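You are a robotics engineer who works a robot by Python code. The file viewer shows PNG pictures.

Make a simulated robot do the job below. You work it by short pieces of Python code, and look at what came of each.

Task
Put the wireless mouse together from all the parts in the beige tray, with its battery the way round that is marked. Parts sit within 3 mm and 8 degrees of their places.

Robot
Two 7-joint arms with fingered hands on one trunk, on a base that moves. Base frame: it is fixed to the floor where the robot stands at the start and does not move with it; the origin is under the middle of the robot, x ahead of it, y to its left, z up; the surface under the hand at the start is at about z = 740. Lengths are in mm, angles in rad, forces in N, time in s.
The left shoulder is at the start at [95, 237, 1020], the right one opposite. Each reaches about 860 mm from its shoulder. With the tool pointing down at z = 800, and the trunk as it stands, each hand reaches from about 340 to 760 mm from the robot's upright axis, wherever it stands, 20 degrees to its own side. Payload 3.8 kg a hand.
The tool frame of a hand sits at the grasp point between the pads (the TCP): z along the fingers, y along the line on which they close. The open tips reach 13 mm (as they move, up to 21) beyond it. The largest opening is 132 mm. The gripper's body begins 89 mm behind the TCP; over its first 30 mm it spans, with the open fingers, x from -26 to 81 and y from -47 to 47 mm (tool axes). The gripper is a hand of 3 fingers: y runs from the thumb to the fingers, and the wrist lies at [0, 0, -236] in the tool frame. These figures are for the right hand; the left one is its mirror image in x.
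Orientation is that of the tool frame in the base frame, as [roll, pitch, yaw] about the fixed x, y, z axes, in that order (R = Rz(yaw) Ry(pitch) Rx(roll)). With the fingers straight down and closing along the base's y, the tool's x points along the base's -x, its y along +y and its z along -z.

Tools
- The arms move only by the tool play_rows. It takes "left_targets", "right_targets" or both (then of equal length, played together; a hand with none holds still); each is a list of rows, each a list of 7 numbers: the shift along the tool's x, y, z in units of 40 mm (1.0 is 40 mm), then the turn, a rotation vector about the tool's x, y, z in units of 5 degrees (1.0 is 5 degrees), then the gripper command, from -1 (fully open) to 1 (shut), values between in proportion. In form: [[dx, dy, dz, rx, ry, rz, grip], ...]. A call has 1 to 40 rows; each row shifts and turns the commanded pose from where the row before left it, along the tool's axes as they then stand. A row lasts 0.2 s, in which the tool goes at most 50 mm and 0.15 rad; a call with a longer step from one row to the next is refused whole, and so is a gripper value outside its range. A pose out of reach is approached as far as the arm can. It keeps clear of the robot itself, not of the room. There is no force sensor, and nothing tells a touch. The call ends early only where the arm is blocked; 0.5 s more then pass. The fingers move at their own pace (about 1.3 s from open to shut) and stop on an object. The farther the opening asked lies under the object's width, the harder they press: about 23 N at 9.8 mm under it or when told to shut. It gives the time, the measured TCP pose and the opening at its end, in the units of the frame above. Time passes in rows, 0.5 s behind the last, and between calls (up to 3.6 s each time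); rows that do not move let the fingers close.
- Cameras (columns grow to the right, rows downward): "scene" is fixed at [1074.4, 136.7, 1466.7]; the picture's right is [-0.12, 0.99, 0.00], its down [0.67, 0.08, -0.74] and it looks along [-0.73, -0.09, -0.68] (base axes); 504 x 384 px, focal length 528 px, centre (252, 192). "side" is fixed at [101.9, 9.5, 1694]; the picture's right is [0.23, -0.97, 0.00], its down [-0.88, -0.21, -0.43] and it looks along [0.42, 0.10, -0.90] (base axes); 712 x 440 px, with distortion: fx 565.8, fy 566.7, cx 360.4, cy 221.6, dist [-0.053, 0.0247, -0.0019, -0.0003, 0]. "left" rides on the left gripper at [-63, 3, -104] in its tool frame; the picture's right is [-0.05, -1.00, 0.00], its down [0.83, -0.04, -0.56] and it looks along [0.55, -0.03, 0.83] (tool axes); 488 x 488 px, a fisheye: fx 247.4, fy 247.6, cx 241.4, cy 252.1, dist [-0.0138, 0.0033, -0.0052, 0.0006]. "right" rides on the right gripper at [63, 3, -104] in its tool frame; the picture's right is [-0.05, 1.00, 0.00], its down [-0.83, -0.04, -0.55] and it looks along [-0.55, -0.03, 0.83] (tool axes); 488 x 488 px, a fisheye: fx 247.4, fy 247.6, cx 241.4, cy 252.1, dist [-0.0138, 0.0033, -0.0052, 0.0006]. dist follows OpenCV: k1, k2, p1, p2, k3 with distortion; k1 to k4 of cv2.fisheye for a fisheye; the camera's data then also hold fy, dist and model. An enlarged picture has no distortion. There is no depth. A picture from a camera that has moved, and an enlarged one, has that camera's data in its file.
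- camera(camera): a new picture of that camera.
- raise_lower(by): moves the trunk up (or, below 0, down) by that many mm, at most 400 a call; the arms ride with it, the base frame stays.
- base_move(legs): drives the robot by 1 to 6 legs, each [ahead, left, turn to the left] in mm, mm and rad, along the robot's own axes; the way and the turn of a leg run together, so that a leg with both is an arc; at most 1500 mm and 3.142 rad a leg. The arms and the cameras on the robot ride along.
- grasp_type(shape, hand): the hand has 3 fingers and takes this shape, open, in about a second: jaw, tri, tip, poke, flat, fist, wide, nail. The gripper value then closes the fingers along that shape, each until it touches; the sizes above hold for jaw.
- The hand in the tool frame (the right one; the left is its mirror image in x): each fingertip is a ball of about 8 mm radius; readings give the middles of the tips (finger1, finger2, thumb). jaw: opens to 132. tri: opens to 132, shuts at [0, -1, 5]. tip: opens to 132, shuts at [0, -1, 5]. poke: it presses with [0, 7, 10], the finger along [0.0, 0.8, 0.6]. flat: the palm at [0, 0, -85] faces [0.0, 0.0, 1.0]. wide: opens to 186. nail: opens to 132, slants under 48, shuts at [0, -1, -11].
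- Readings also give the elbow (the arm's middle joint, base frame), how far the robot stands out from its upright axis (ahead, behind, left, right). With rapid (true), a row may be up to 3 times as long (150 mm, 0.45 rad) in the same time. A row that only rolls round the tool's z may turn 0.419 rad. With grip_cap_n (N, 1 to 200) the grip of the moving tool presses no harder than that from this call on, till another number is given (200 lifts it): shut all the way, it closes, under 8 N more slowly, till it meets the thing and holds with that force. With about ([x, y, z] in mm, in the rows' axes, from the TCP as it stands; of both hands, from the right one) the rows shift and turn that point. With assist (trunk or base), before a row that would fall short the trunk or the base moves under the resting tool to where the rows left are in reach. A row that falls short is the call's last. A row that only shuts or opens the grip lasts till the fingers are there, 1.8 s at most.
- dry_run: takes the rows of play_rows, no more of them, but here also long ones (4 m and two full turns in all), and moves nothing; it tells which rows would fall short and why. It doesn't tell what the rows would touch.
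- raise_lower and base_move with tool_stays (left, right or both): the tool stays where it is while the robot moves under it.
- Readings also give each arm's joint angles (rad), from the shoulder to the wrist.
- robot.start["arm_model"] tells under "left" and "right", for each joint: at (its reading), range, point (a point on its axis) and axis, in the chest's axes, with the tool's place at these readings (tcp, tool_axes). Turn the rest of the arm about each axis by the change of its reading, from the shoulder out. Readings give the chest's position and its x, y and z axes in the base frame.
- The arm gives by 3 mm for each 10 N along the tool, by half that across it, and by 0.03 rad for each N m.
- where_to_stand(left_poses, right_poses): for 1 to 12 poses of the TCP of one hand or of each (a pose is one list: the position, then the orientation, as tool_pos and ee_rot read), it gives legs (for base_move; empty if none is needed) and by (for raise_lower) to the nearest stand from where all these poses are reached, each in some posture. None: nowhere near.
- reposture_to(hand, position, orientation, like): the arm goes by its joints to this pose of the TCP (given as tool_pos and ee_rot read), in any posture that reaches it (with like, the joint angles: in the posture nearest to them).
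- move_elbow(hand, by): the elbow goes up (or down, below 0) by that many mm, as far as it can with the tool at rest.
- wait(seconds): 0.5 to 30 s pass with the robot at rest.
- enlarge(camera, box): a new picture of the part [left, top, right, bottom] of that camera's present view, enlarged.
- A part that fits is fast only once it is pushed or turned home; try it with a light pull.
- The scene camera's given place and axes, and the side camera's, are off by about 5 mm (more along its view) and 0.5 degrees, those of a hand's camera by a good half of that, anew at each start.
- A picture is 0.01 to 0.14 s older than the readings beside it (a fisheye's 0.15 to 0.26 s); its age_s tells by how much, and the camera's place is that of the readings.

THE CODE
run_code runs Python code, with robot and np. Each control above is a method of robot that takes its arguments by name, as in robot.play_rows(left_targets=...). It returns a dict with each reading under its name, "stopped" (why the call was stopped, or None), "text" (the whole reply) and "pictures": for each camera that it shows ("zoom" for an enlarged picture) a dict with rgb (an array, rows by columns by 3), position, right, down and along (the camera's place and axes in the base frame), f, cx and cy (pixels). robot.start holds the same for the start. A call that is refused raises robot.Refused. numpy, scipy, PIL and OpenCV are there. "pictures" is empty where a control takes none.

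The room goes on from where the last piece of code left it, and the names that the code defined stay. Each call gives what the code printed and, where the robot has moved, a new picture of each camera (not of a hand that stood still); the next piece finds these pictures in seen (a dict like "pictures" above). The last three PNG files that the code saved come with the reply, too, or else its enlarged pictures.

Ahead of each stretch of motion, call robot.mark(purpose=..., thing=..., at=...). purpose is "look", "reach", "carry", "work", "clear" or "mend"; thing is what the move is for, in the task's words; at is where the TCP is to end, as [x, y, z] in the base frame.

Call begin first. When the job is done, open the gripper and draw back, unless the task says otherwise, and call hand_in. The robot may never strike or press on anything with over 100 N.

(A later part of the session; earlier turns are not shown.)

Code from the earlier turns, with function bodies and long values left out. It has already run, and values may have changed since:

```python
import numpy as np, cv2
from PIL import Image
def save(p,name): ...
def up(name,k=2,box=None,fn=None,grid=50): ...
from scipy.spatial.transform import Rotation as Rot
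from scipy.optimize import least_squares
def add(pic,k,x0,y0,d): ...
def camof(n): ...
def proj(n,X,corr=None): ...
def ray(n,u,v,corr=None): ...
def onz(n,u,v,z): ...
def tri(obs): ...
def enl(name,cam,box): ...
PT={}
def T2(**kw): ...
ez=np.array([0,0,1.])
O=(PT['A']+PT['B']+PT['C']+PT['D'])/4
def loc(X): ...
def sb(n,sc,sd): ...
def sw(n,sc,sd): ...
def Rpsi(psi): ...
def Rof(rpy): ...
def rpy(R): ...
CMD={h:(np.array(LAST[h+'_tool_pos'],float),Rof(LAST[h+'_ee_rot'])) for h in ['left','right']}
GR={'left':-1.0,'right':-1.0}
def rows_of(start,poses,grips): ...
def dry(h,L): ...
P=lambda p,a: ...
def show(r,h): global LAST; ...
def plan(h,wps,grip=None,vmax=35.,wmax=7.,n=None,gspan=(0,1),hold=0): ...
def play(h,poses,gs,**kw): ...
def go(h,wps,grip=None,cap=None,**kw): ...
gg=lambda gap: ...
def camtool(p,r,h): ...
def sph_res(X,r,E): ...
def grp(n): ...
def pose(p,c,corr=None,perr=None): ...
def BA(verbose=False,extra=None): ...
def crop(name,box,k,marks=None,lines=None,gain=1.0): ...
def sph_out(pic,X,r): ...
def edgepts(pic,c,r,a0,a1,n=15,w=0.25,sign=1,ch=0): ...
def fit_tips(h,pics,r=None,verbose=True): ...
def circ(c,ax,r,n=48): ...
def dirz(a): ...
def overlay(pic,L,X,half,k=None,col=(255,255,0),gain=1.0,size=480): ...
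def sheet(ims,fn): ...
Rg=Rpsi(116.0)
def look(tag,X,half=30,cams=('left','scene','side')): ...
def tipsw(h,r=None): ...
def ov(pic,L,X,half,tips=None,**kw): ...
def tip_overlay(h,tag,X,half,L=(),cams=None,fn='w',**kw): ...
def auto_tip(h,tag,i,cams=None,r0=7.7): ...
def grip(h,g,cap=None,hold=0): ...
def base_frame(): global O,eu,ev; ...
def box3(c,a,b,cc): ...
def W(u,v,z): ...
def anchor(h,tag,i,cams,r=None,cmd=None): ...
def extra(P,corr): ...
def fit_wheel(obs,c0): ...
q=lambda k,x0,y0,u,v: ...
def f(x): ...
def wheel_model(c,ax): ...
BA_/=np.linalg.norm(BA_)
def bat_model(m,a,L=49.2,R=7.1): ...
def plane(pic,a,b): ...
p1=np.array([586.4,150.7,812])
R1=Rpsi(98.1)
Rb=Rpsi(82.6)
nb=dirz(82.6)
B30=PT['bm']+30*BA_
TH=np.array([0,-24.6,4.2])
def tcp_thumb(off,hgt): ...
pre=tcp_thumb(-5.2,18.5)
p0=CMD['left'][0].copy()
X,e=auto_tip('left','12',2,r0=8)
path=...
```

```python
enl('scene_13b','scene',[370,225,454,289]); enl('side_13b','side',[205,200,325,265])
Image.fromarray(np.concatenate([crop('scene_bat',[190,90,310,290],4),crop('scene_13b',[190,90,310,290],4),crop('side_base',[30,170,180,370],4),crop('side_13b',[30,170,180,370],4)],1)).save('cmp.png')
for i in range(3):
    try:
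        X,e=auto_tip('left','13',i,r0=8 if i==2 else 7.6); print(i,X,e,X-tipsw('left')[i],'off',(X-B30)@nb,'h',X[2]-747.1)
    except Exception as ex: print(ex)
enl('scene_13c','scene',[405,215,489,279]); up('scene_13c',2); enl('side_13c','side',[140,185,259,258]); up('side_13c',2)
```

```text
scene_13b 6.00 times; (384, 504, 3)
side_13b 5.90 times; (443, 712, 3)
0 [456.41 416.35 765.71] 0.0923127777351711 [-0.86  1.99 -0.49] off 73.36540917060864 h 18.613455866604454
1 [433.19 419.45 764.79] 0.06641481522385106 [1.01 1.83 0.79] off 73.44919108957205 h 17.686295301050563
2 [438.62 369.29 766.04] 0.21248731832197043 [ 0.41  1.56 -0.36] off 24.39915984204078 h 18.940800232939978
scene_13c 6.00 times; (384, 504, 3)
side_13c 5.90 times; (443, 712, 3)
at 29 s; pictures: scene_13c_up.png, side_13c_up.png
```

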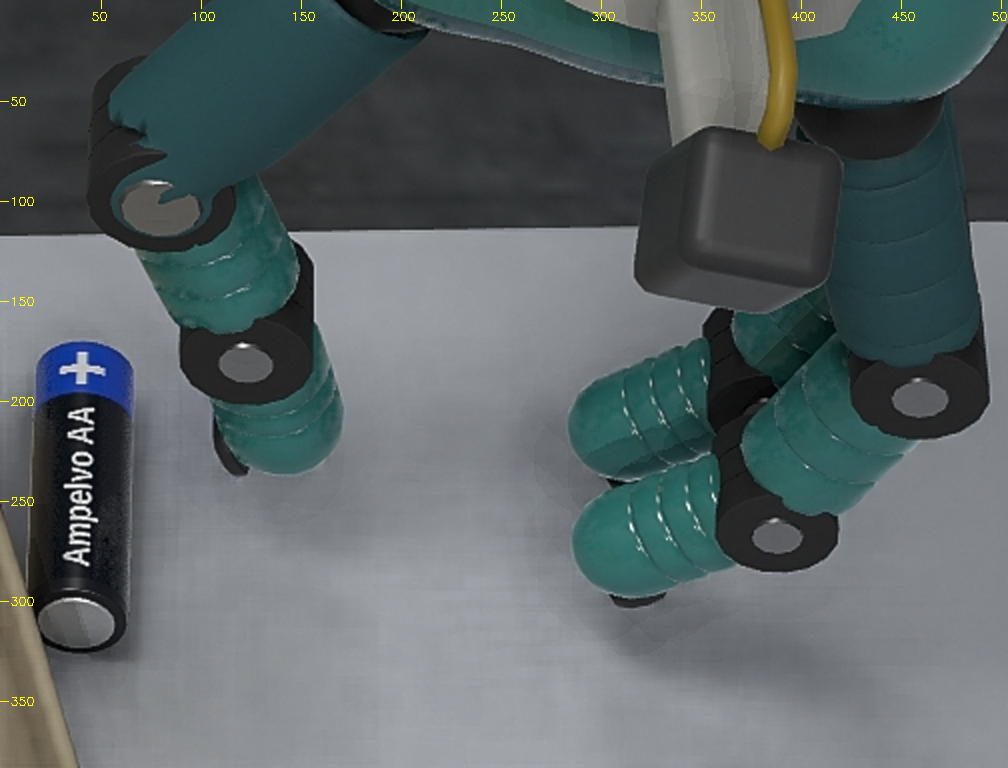

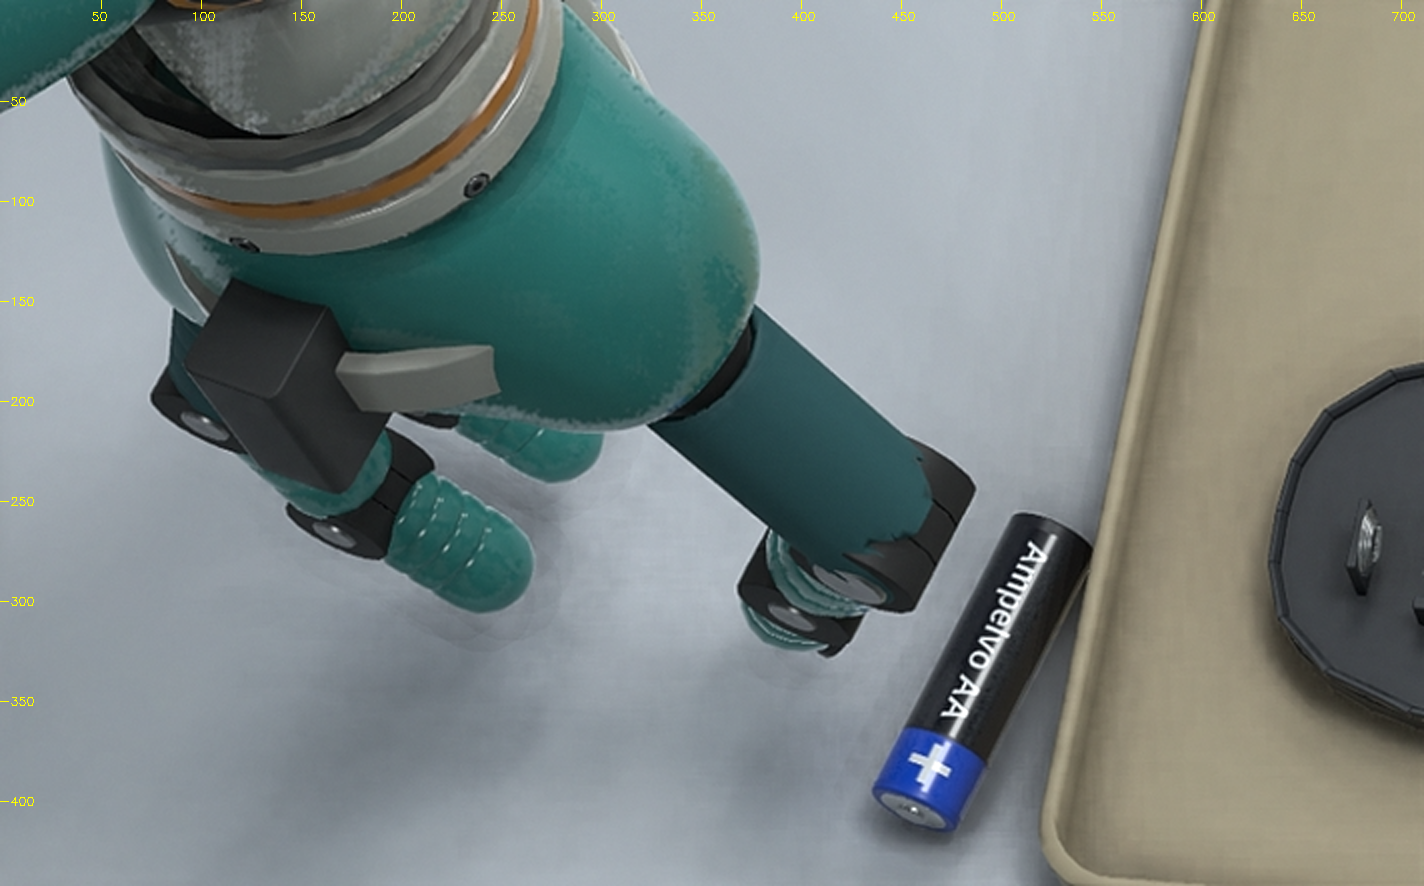

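View /workdir/runs/start0/cmp.png

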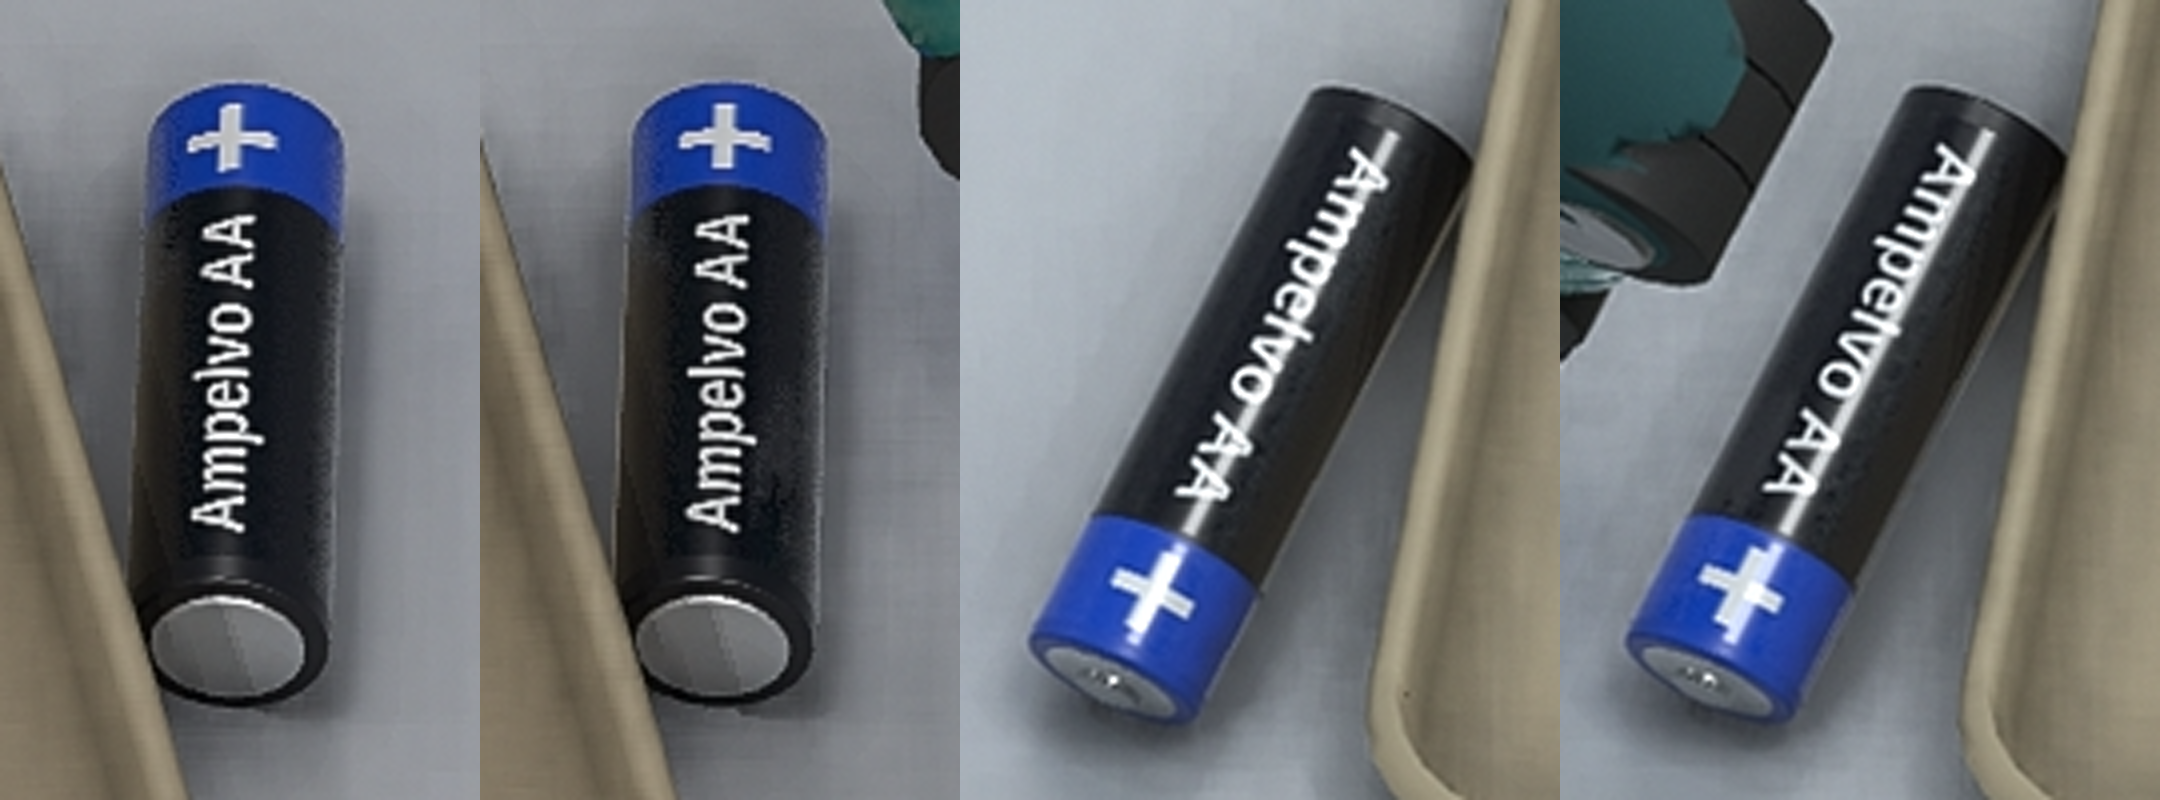

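```python
robot.mark(purpose='mend',thing='battery',at=tcp_thumb(7,12.4).tolist())
path=[(19,19.5),(11,19.5),(3,19.2),(-3,18.2),(-6,16),(-6,13.5),(-6,11.8),(-6,11.6),(-4,11.8),(-1,12.2),(2,12.4),(5,12.4),(7,12.4),(7,12.4),(7,12.4)]
r=play('left',[(tcp_thumb(*p),Rb) for p in path],[GR['left']]*len(path))
look('14',B30+[0,12,4],42)
tip_overlay('left','14',B30+[0,12,4],42,L=bat_model(PT['bm'],BA_,48.6,7.0))
```

```text
t 32.2 stopped None pos [440.3, 375.6, 764.7] cmd [439.24 376.47 763.7 ] rot err(deg) [-0.54 -0.34  0.37] gap 32.5 tip
 tips [[-13.0, 23.9, 4.1], [12.3, 23.9, 6.3], [-0.1, -24.8, 3.9]] q [1.297, 1.751, -0.888, 2.047, -1.492, 1.337, -1.005] chest [51.3, 1.0, 1026.4] base [-3.5, -2.9, 0.001]
at 32 s; pictures: scene, left, side, w.png
```

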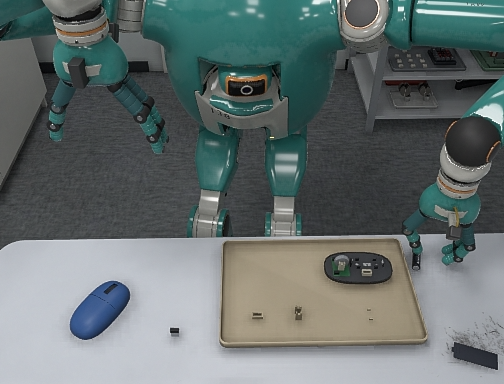

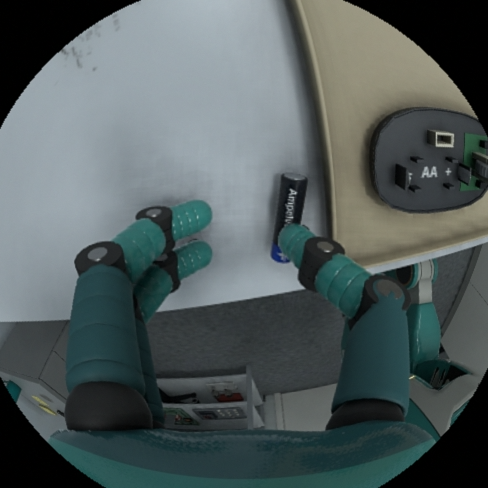

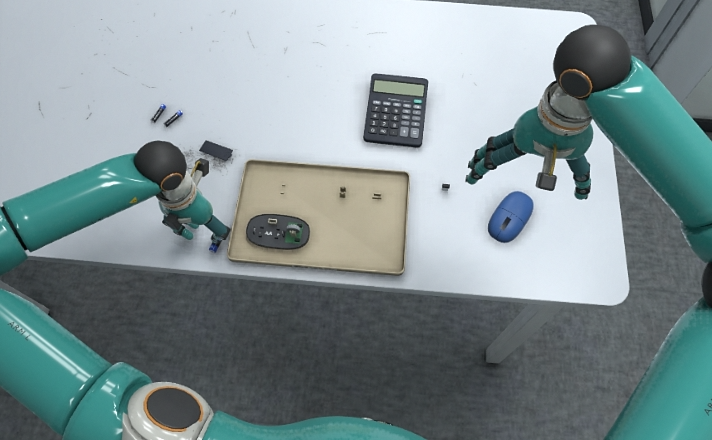

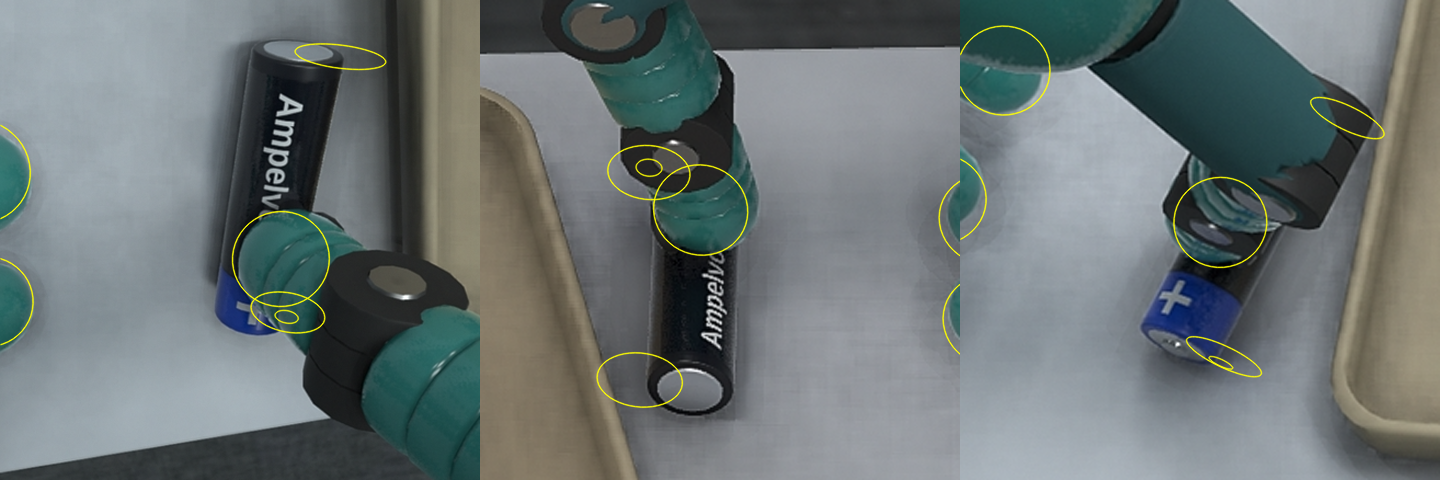

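```python
path=[(9.5,12.4),(13,12.4),(16.5,12.3),(19.5,12.0),(21,11.9),(21,11.9),(21,13.5),(21,16),(21,19),(21,19),(21,19),(21,19)]
r=play('left',[(tcp_thumb(*p),Rb) for p in path],[GR['left']]*len(path))
look('15',B30+[0,16,4],42)
tip_overlay('left','15',B30+[0,16,4],42,L=bat_model(PT['bm']+15*nb,BA_,48.6,7.0))
```

```text
t 34.7 stopped None pos [440.9, 389.3, 770.7] cmd [441.05 390.35 770.3 ] rot err(deg) [-0.12 -0.22  0.15] gap 32.0 tip
 tips [[-13.0, 23.9, 4.1], [12.3, 23.9, 6.3], [-0.1, -24.8, 3.9]] q [1.29, 1.773, -0.883, 2.021, -1.475, 1.337, -1.051] chest [51.5, 1.2, 1026.3] base [-3.5, -2.9, 0.001]
at 35 s; pictures: scene, left, side, w.png
```

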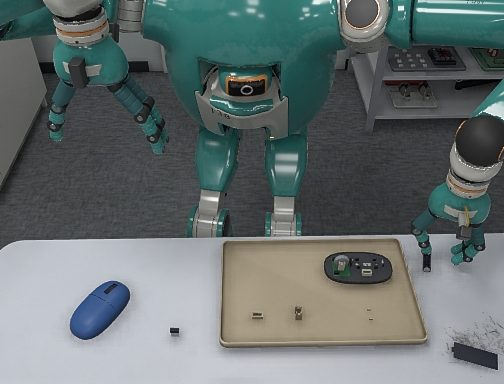

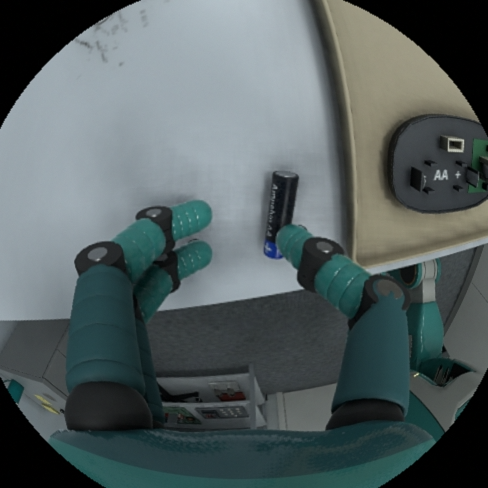

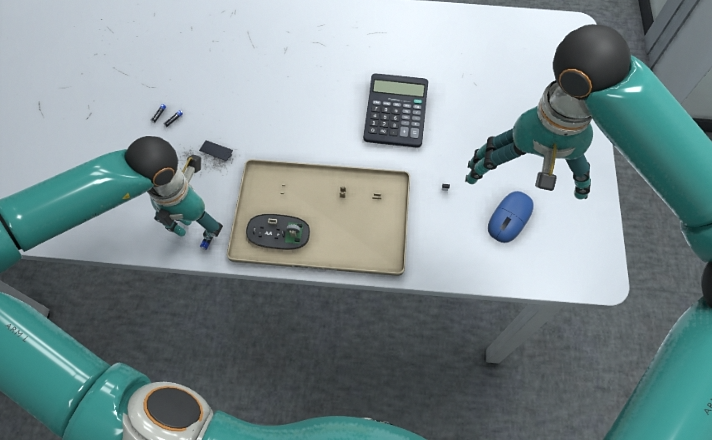

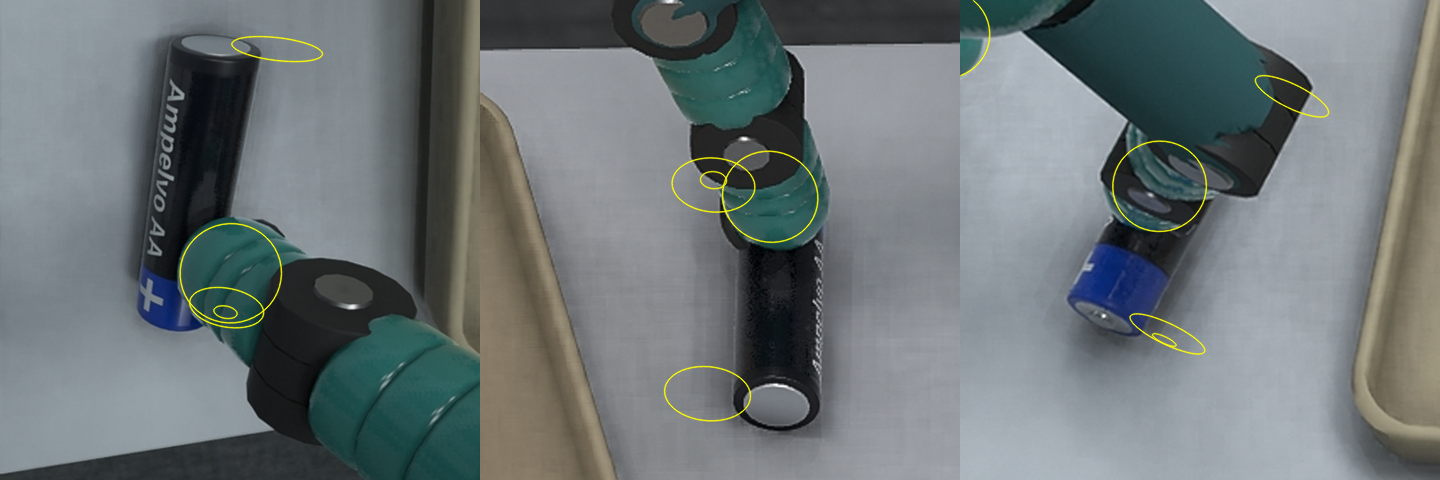

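```python
enl('scene_16','scene',[316,237,400,301]); enl('side_16','side',[195,200,314,273])
up('scene_16',3,[20,80,480,320],grid=20); up('side_16',2,[20,80,712,340])
Image.fromarray(np.concatenate([crop('left_15',[130,20,300,360],3),crop('scene_15',[240,170,360,370],5)[:1020].repeat(1,0)[:1000].tolist() and np.pad(crop('scene_15',[240,170,360,370],5),((0,20),(0,0),(0,0)))],1)).save('b.png')
```

```text
scene_16 6.00 times; (384, 504, 3)
side_16 5.94 times; (443, 712, 3)
at 35 s; pictures: scene_16_up.png, side_16_up.png, b.png
```

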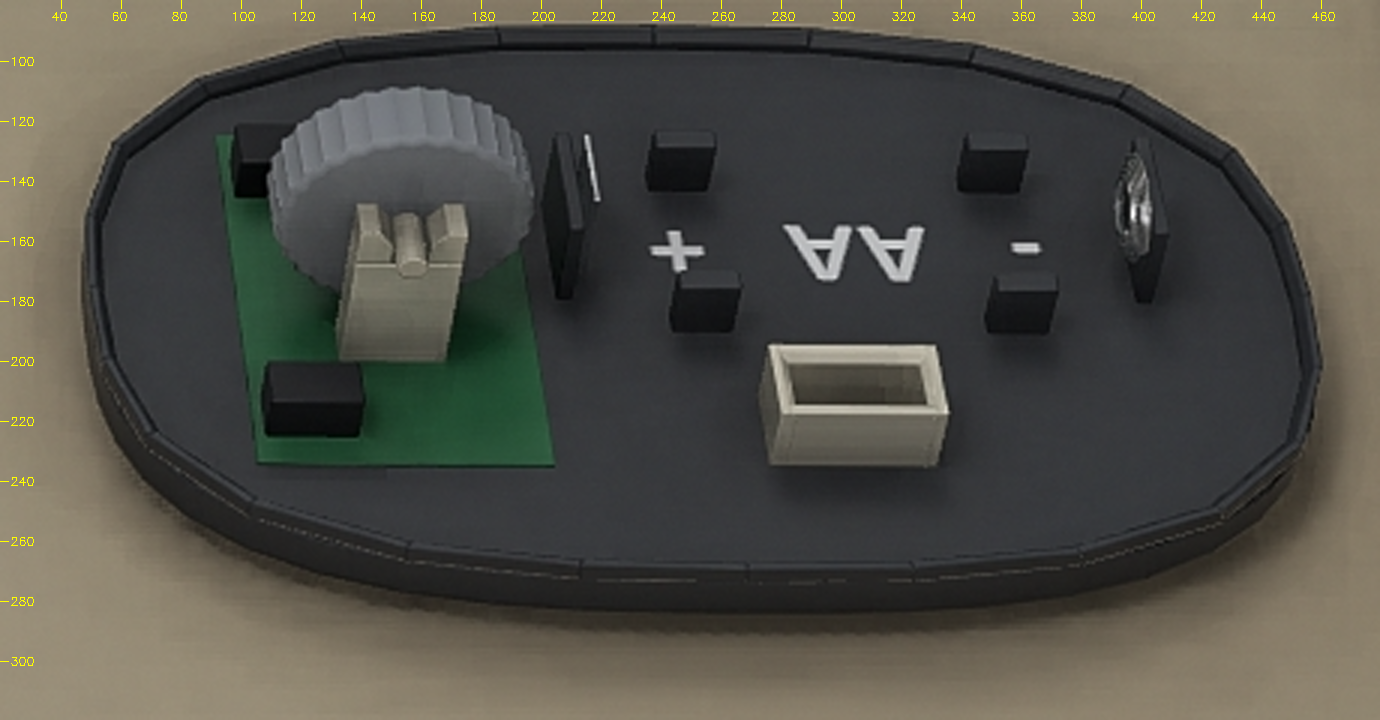

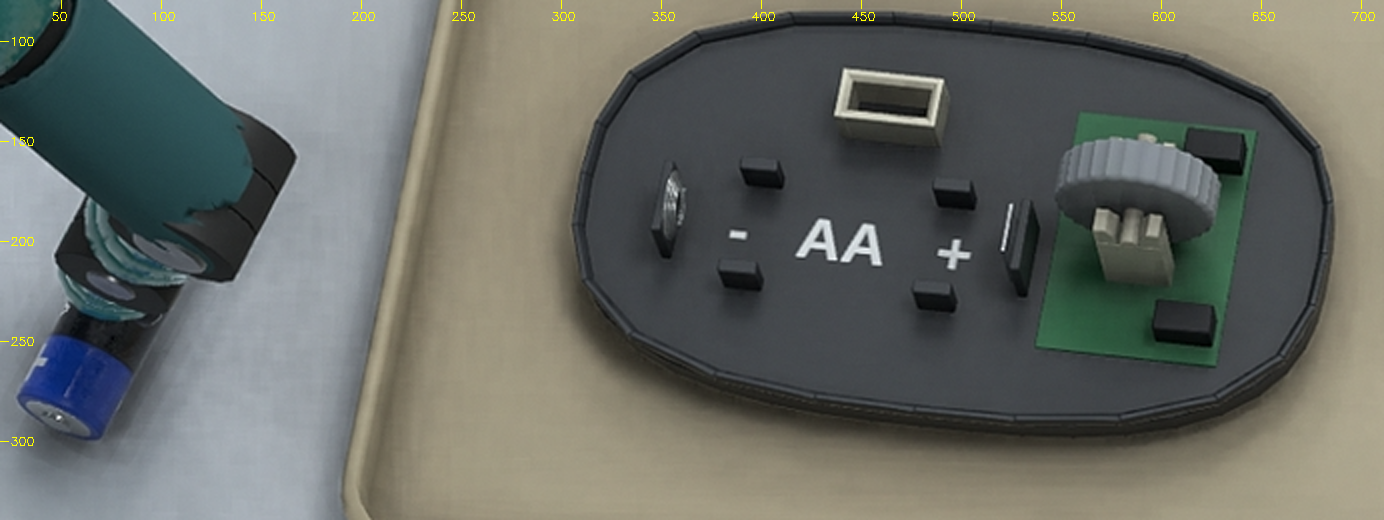

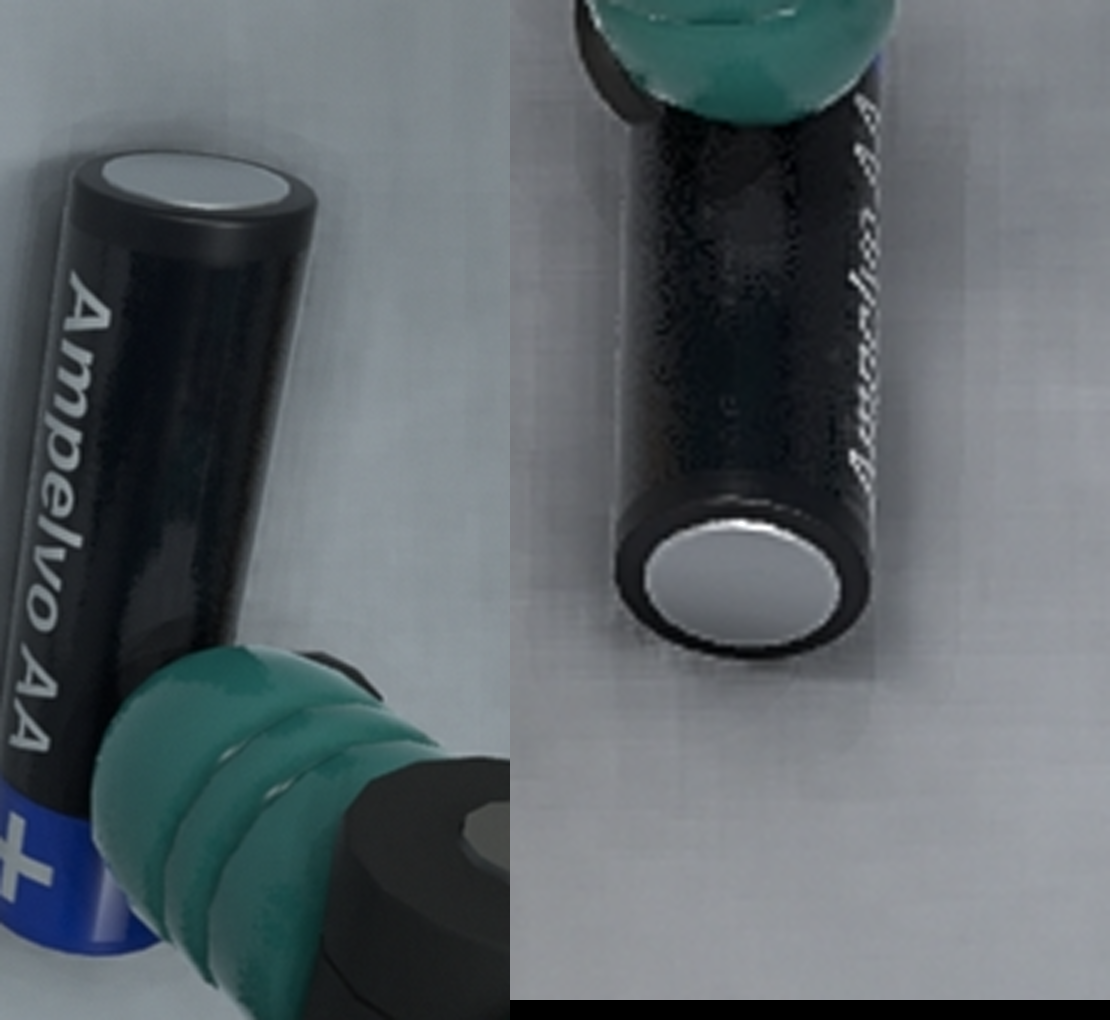

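```python
eu=dirz(-81.75); ev=dirz(8.25)
BL={n:loc(PT[n]) for n in['A','B','C','D','plus','minus','s1','s2','s3','s4']}
print({k:v.round(2).tolist() for k,v in BL.items()})
O0=O.copy(); BANG=8.25
def fit_base(picks):
    global O,eu,ev,BANG
    def f(x):
        o=np.array([x[0],x[1],O0[2]]); a,b=dirz(x[2]-90),dirz(x[2])
        return np.concatenate([proj(pic,o+BL[n][0]*a+BL[n][1]*b+BL[n][2]*ez)-q(k,x0,y0,*uv) for pic,k,x0,y0,d in picks for n,uv in d.items()])
    s=least_squares(f,[O[0],O[1],BANG]); O=np.array([s.x[0],s.x[1],O0[2]]); BANG=s.x[2]; eu,ev=dirz(BANG-90),dirz(BANG)
    print('base',O,BANG,'moved',O-O0,'res',np.abs(s.fun).max().round(2))
fit_base([('scene_16',3,20,80,dict(A=(554,465),B=(258,463),C=(216,136),plus=(677,251),minus=(1026,247),s1=(948,412),s2=(781,413),s3=(769,345),s4=(937,346))),
          ('side_16',2,20,80,dict(A=(1080,113),B=(1257,131),C=(1217,366),D=(1036,347),plus=(954,254),minus=(738,234),s1=(843,68),s2=(944,78),s3=(935,125),s4=(835,115)))])
m1=onz('scene_15',*q(5,240,170,742-510,583),747.0); m2=onz('left_15',*q(3,130,20,196,180),747.0); nub=onz('side_16',*q(2,20,80,57,416),747.0)
print(m1,m2,nub,np.linalg.norm(nub-m1))
BM=m1; BD=(nub-m1)/np.linalg.norm(nub-m1); print(np.degrees(np.arctan2(BD[1],BD[0])))
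sheet([overlay(c+'_15',bat_model(BM,BD,48.6,7.0),BM+25*BD,36) for c in['left','scene','side']],'w')
```

```text
{'A': [-13.99, 19.95, 0.18], 'B': [13.94, 19.97, -0.07], 'C': [13.99, -19.99, -0.22], 'D': [-13.94, -19.93, 0.11], 'plus': [-29.09, -6.04, -0.16], 'minus': [-62.75, -6.61, -0.01], 's1': [-49.95, 19.76, 7.71], 's2': [-34.28, 19.72, 7.86], 's3': [-34.2, 11.57, 7.69], 's4': [-49.99, 11.69, 7.62]}
base [483.88 219.03 752.25] 6.451570780181672 moved [-2.83  5.41  0.  ] res 0.68
[467.89 367.58 747.  ] [468.09 365.69 747.  ] [419.6  374.66 747.  ] 48.80411639600901
171.65778139295168
at 35 s; pictures: w.png
```

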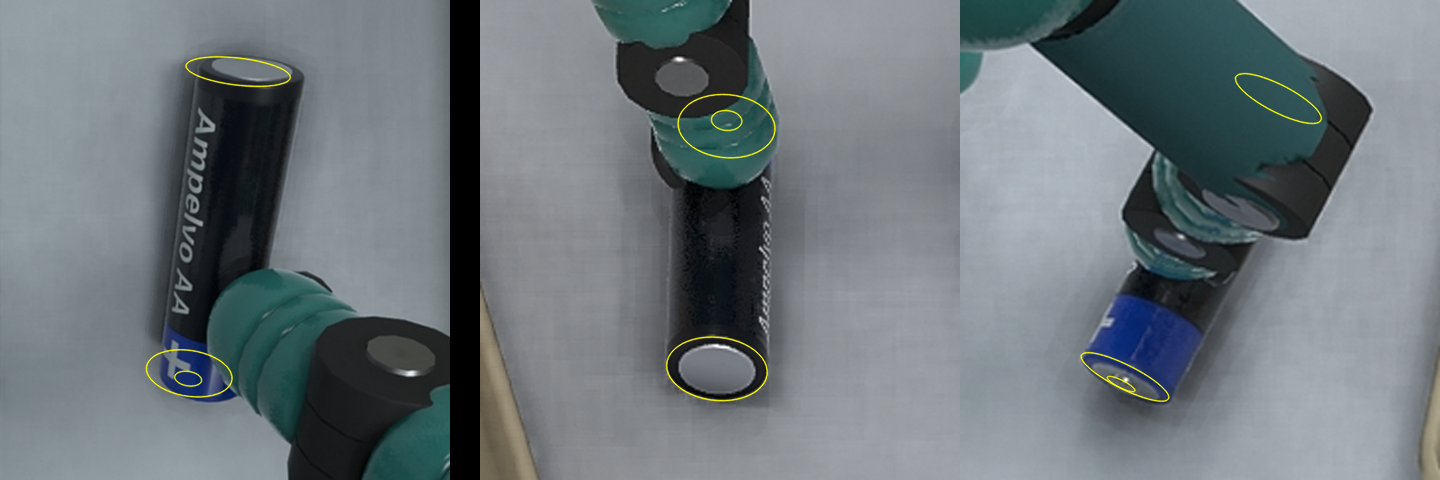

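```python
Rb=Rpsi(82.2); nb=dirz(82.2); BD=dirz(172.2)
Bc=BM+25*BD; offs=np.array([-0.3,-1.2,0])
tgt=Bc+offs+0.4*nb; tgt[2]=756.1; print(tgt)
robot.mark(purpose='reach',thing='battery',at=tgt.tolist())
p0=CMD['left'][0].copy()
r=go('left',[(tgt+2.5*nb+[0,0,13],Rb),(tgt+[0,0,6],Rb),(tgt,Rb)],grip=gg(25),vmax=6,hold=3,gspan=(0,.5))
look('17',Bc,36)
tip_overlay('left','17',Bc,36,L=bat_model(BM,BD,48.6,7.0))
for i in range(3):
    X,e=auto_tip('left','17',i,r0=8 if i==2 else 7.6,cams=['scene','side']); print(i,e,X-tipsw('left')[i],'off',(X-BM)@nb,'s',(X-BM)@BD,'h',X[2]-747)
```

```text
[442.87 370.17 756.1 ]
t 37.0 stopped None pos [442.4, 371.0, 755.6] cmd [442.87 370.17 756.1 ] rot err(deg) [-0.12 -0.21  0.09] gap 24.2 tip
 tips [[-12.3, 20.4, 5.2], [12.2, 20.1, 5.3], [-0.3, -22.7, 5.7]] q [1.342, 1.724, -0.948, 2.046, -1.518, 1.332, -0.99] chest [51.4, -0.7, 1025.0] base [-3.5, -2.9, 0.001]
0 0.1240151614456031 [-0.42  1.17  1.29] off 20.668307360732122 s 13.407470052486172 h 5.186805773827132
1 0.05616239381550914 [0.81 1.32 1.11] off 20.692354032321724 s 36.71289457857307 h 4.908300674655379
2 0.45544583762136837 [ 1.72 -0.1   1.08] off -23.390719883180722 s 23.1200278419638 h 4.477503615707292
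at 37 s; pictures: scene, left, side, w.png
```

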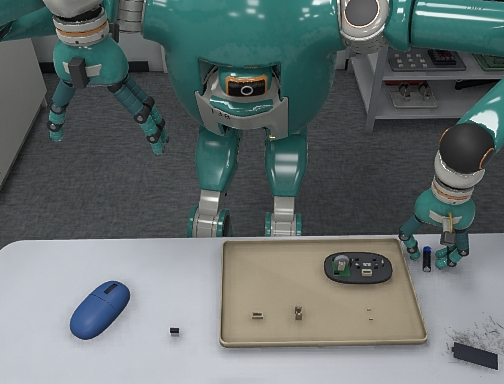

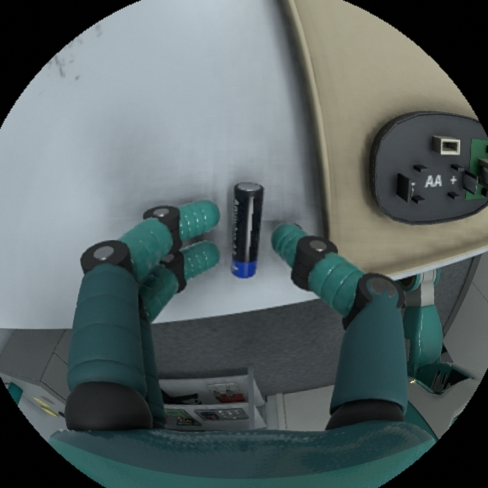

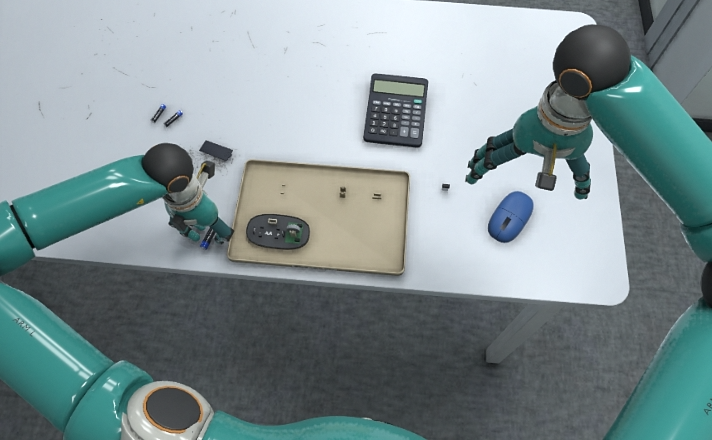

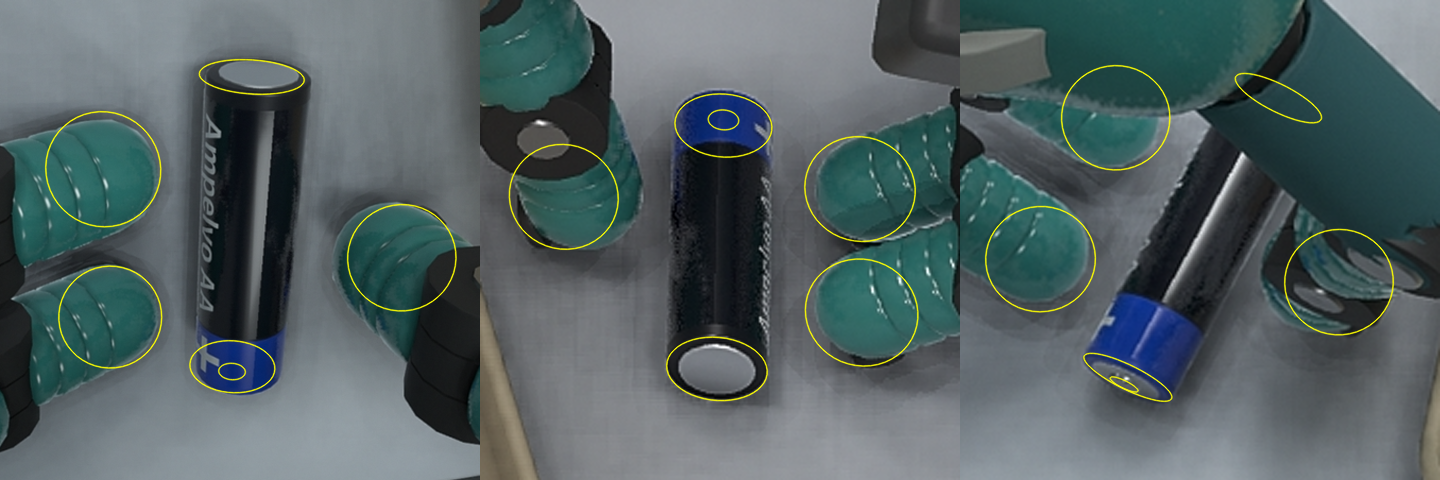

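```python
p=CMD['left'][0]-[0,0,0.8]
r=play('left',[(p,Rb)]*4,[GR['left'],1,1,1],grip_cap_n=7.5)
robot.mark(purpose='carry',thing='battery',at=(W(-45,-5.85,25)).tolist())
r=go('left',[(p+[0,0,20],Rb)],vmax=7,hold=1)
look('18',Bc+[0,0,20],36)
tip_overlay('left','18',Bc+[0,0,20],36,L=bat_model(BM+[0,0,20],BD,48.6,7.0))
```

```text
t 38.5 stopped None pos [442.7, 371.3, 756.1] cmd [442.87 370.17 755.3 ] rot err(deg) [-0.12 -0.21 -0.03] gap 10.2 tip
 tips [[-12.2, 12.7, 4.6], [12.0, 13.2, 5.1], [-0.3, -13.1, 3.8]] q [1.34, 1.723, -0.949, 2.046, -1.52, 1.33, -0.99] chest [51.4, -0.7, 1025.0] base [-3.5, -2.9, 0.001]
t 39.8 stopped None pos [443.1, 369.9, 776.6] cmd [442.87 370.17 775.3 ] rot err(deg) [-0.14 -0.33 -0.03] gap 9.5 tip
 tips [[-12.2, 12.7, 4.6], [12.0, 13.2, 5.1], [-0.3, -13.1, 3.8]] q [1.367, 1.744, -0.922, 2.051, -1.484, 1.37, -0.997] chest [51.4, -0.7, 1025.0] base [-3.5, -2.9, 0.001]
at 40 s; pictures: scene, left, side, w.png
```

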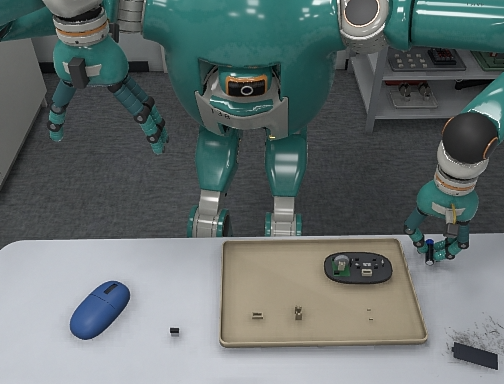

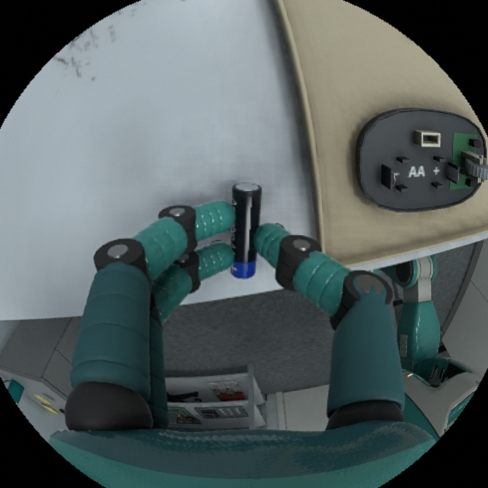

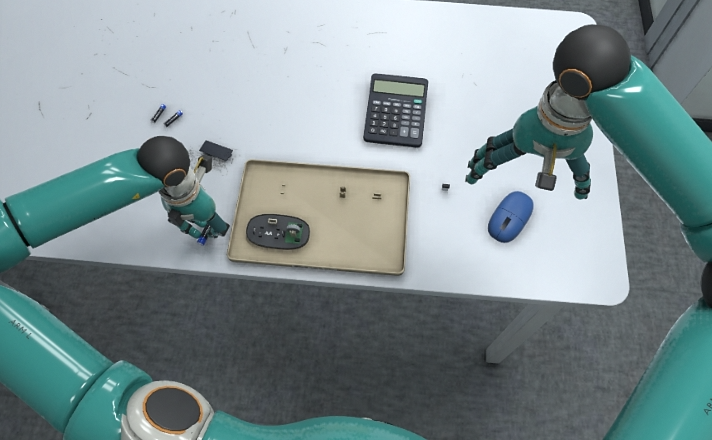

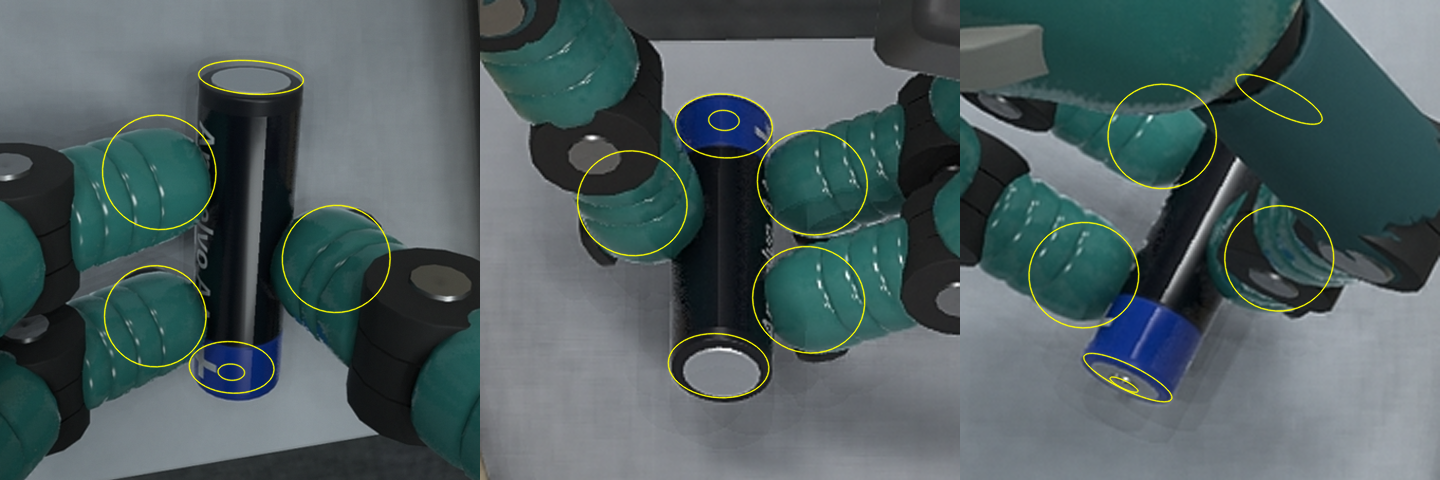

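```python
Btool=np.array([0,-0.3,8.8])
Rp=Rpsi(BANG+180)@Rot.from_euler('x',6,degrees=True).as_matrix()
def tcp_bat(z,du=0,dv=0): return W(-45.2+du,-5.9+dv,z)-Rp@Btool
hov=tcp_bat(19); p0=CMD['left'][0].copy(); print(hov)
poses,gs=plan('left',[(p0+[3,-12,24],Rpsi(97)),(p0*.4+hov*.6+[0,0,34],Rpsi(152)),(hov+[0,3,20],Rp),(hov,Rp)],vmax=14,wmax=7.5,hold=3)
print(len(poses)); print(robot.dry_run(left_targets=rows_of(CMD['left'],poses,gs))['text'])
r=play('left',poses,gs)
Bh=W(-45.2,-5.9,19)
look('19',Bh-[0,0,5],42)
def bay_model():
    L=[]
    for u in(-60.3,-30.1):
        for v in(2.85,-14.65): L+=box3(W(u,v,3.25),3*eu,1.25*ev,3.25*ez)[1:2]
    for u in(-73,-17.45): L+=box3(W(u,-5.8,5.4),1*eu,5.5*ev,5.4*ez)[1:2]
    L.append(np.array([W(*BL[n]) for n in['s1','s2','s3','s4','s1']])); L.append(np.array([W(*BL[n]) for n in 'ABCDA']))
    return L
sheet([overlay(c+'_19',bat_model(Bh-24.9*eu,eu,48.6,7.0)+bay_model(),Bh-[0,0,5],40,gain=1.4) for c in['left','scene','side']],'w')
up('left_19',2)
```

```text
[471.73 263.14 779.97]
24
every row is in reach
left fingertips at the last pose, as now bent (base frame): [[458.0, 274.0, 774.0], [460.0, 250.0, 774.0], [485.0, 265.0, 778.0]]
t 44.7 stopped None pos [471.8, 265.6, 780.4] cmd [471.73 263.14 779.97] rot err(deg) [-0.1  -0.12 -0.33] gap 9.5 tip
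 tips [[-12.2, 12.7, 4.6], [12.0, 13.2, 5.1], [-0.3, -13.1, 3.8]] q [1.539, 1.459, -0.955, 2.133, -1.667, 1.501, 1.171] chest [52.3, -0.1, 1023.8] base [-3.5, -2.9, 0.001]
at 45 s; pictures: scene, left, side, w.png, left_19_up.png
```

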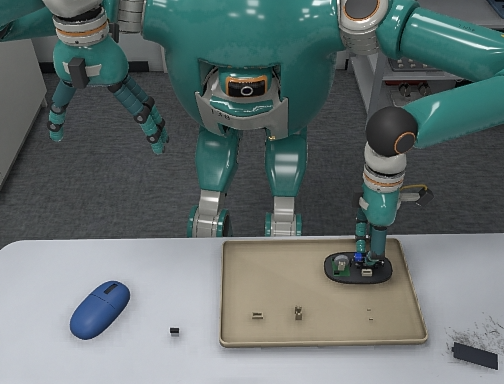

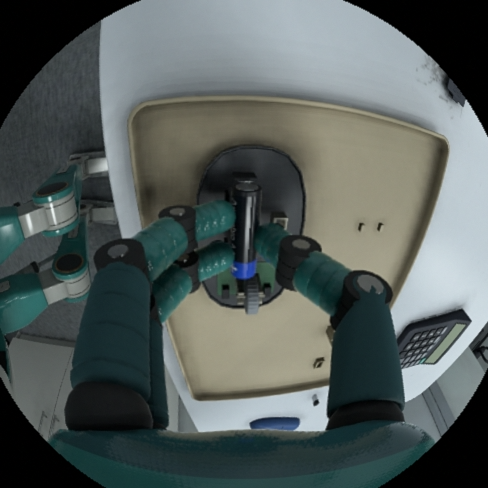

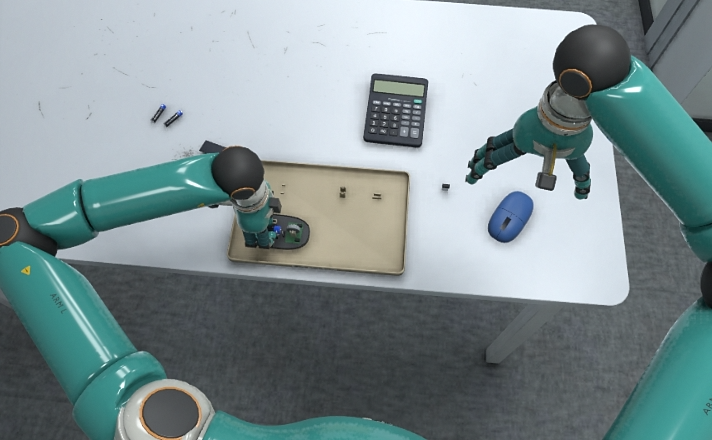

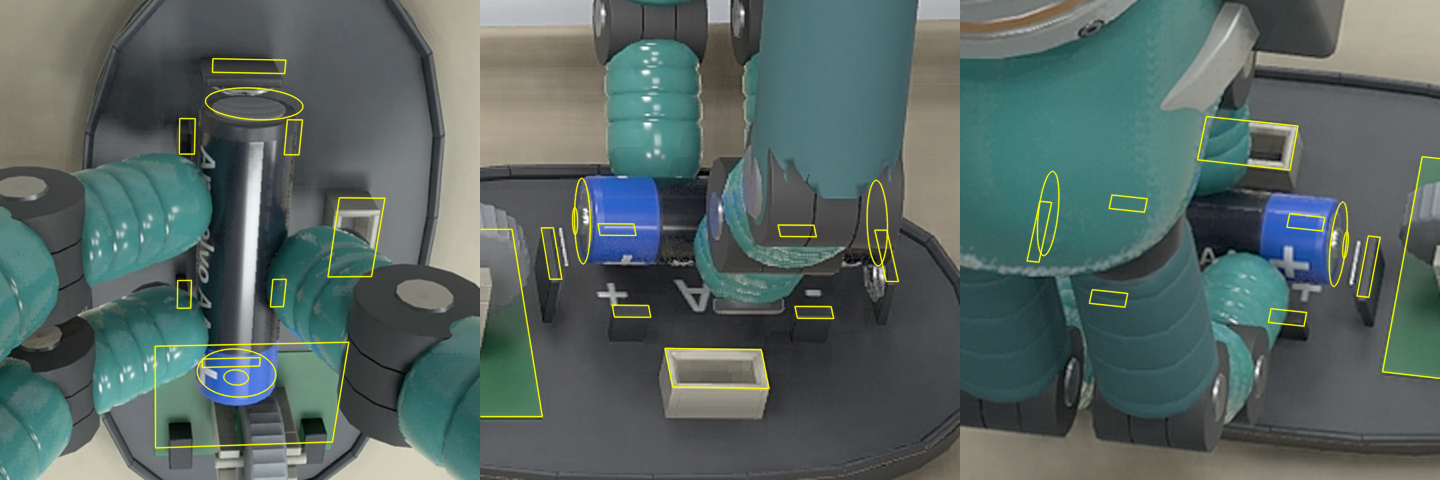

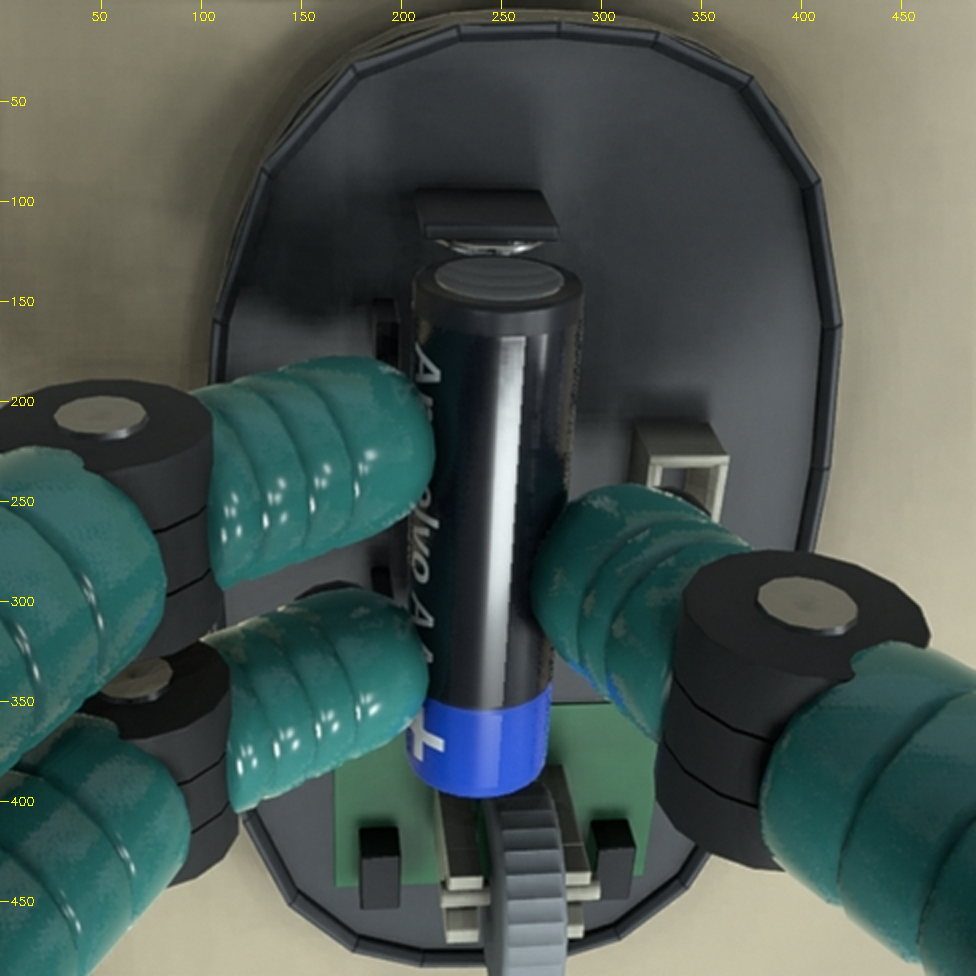

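```python
Image.fromarray(crop('scene_19',[80,130,420,310],4,gain=1.5)).save('a.png')
print(proj('side_19',Bh+25*eu))
Image.fromarray(crop('side_19',[370,160,520,290],6,gain=1.3)).save('b.png')
```

```text
[434.78 222.77]
at 45 s; pictures: a.png, b.png
```

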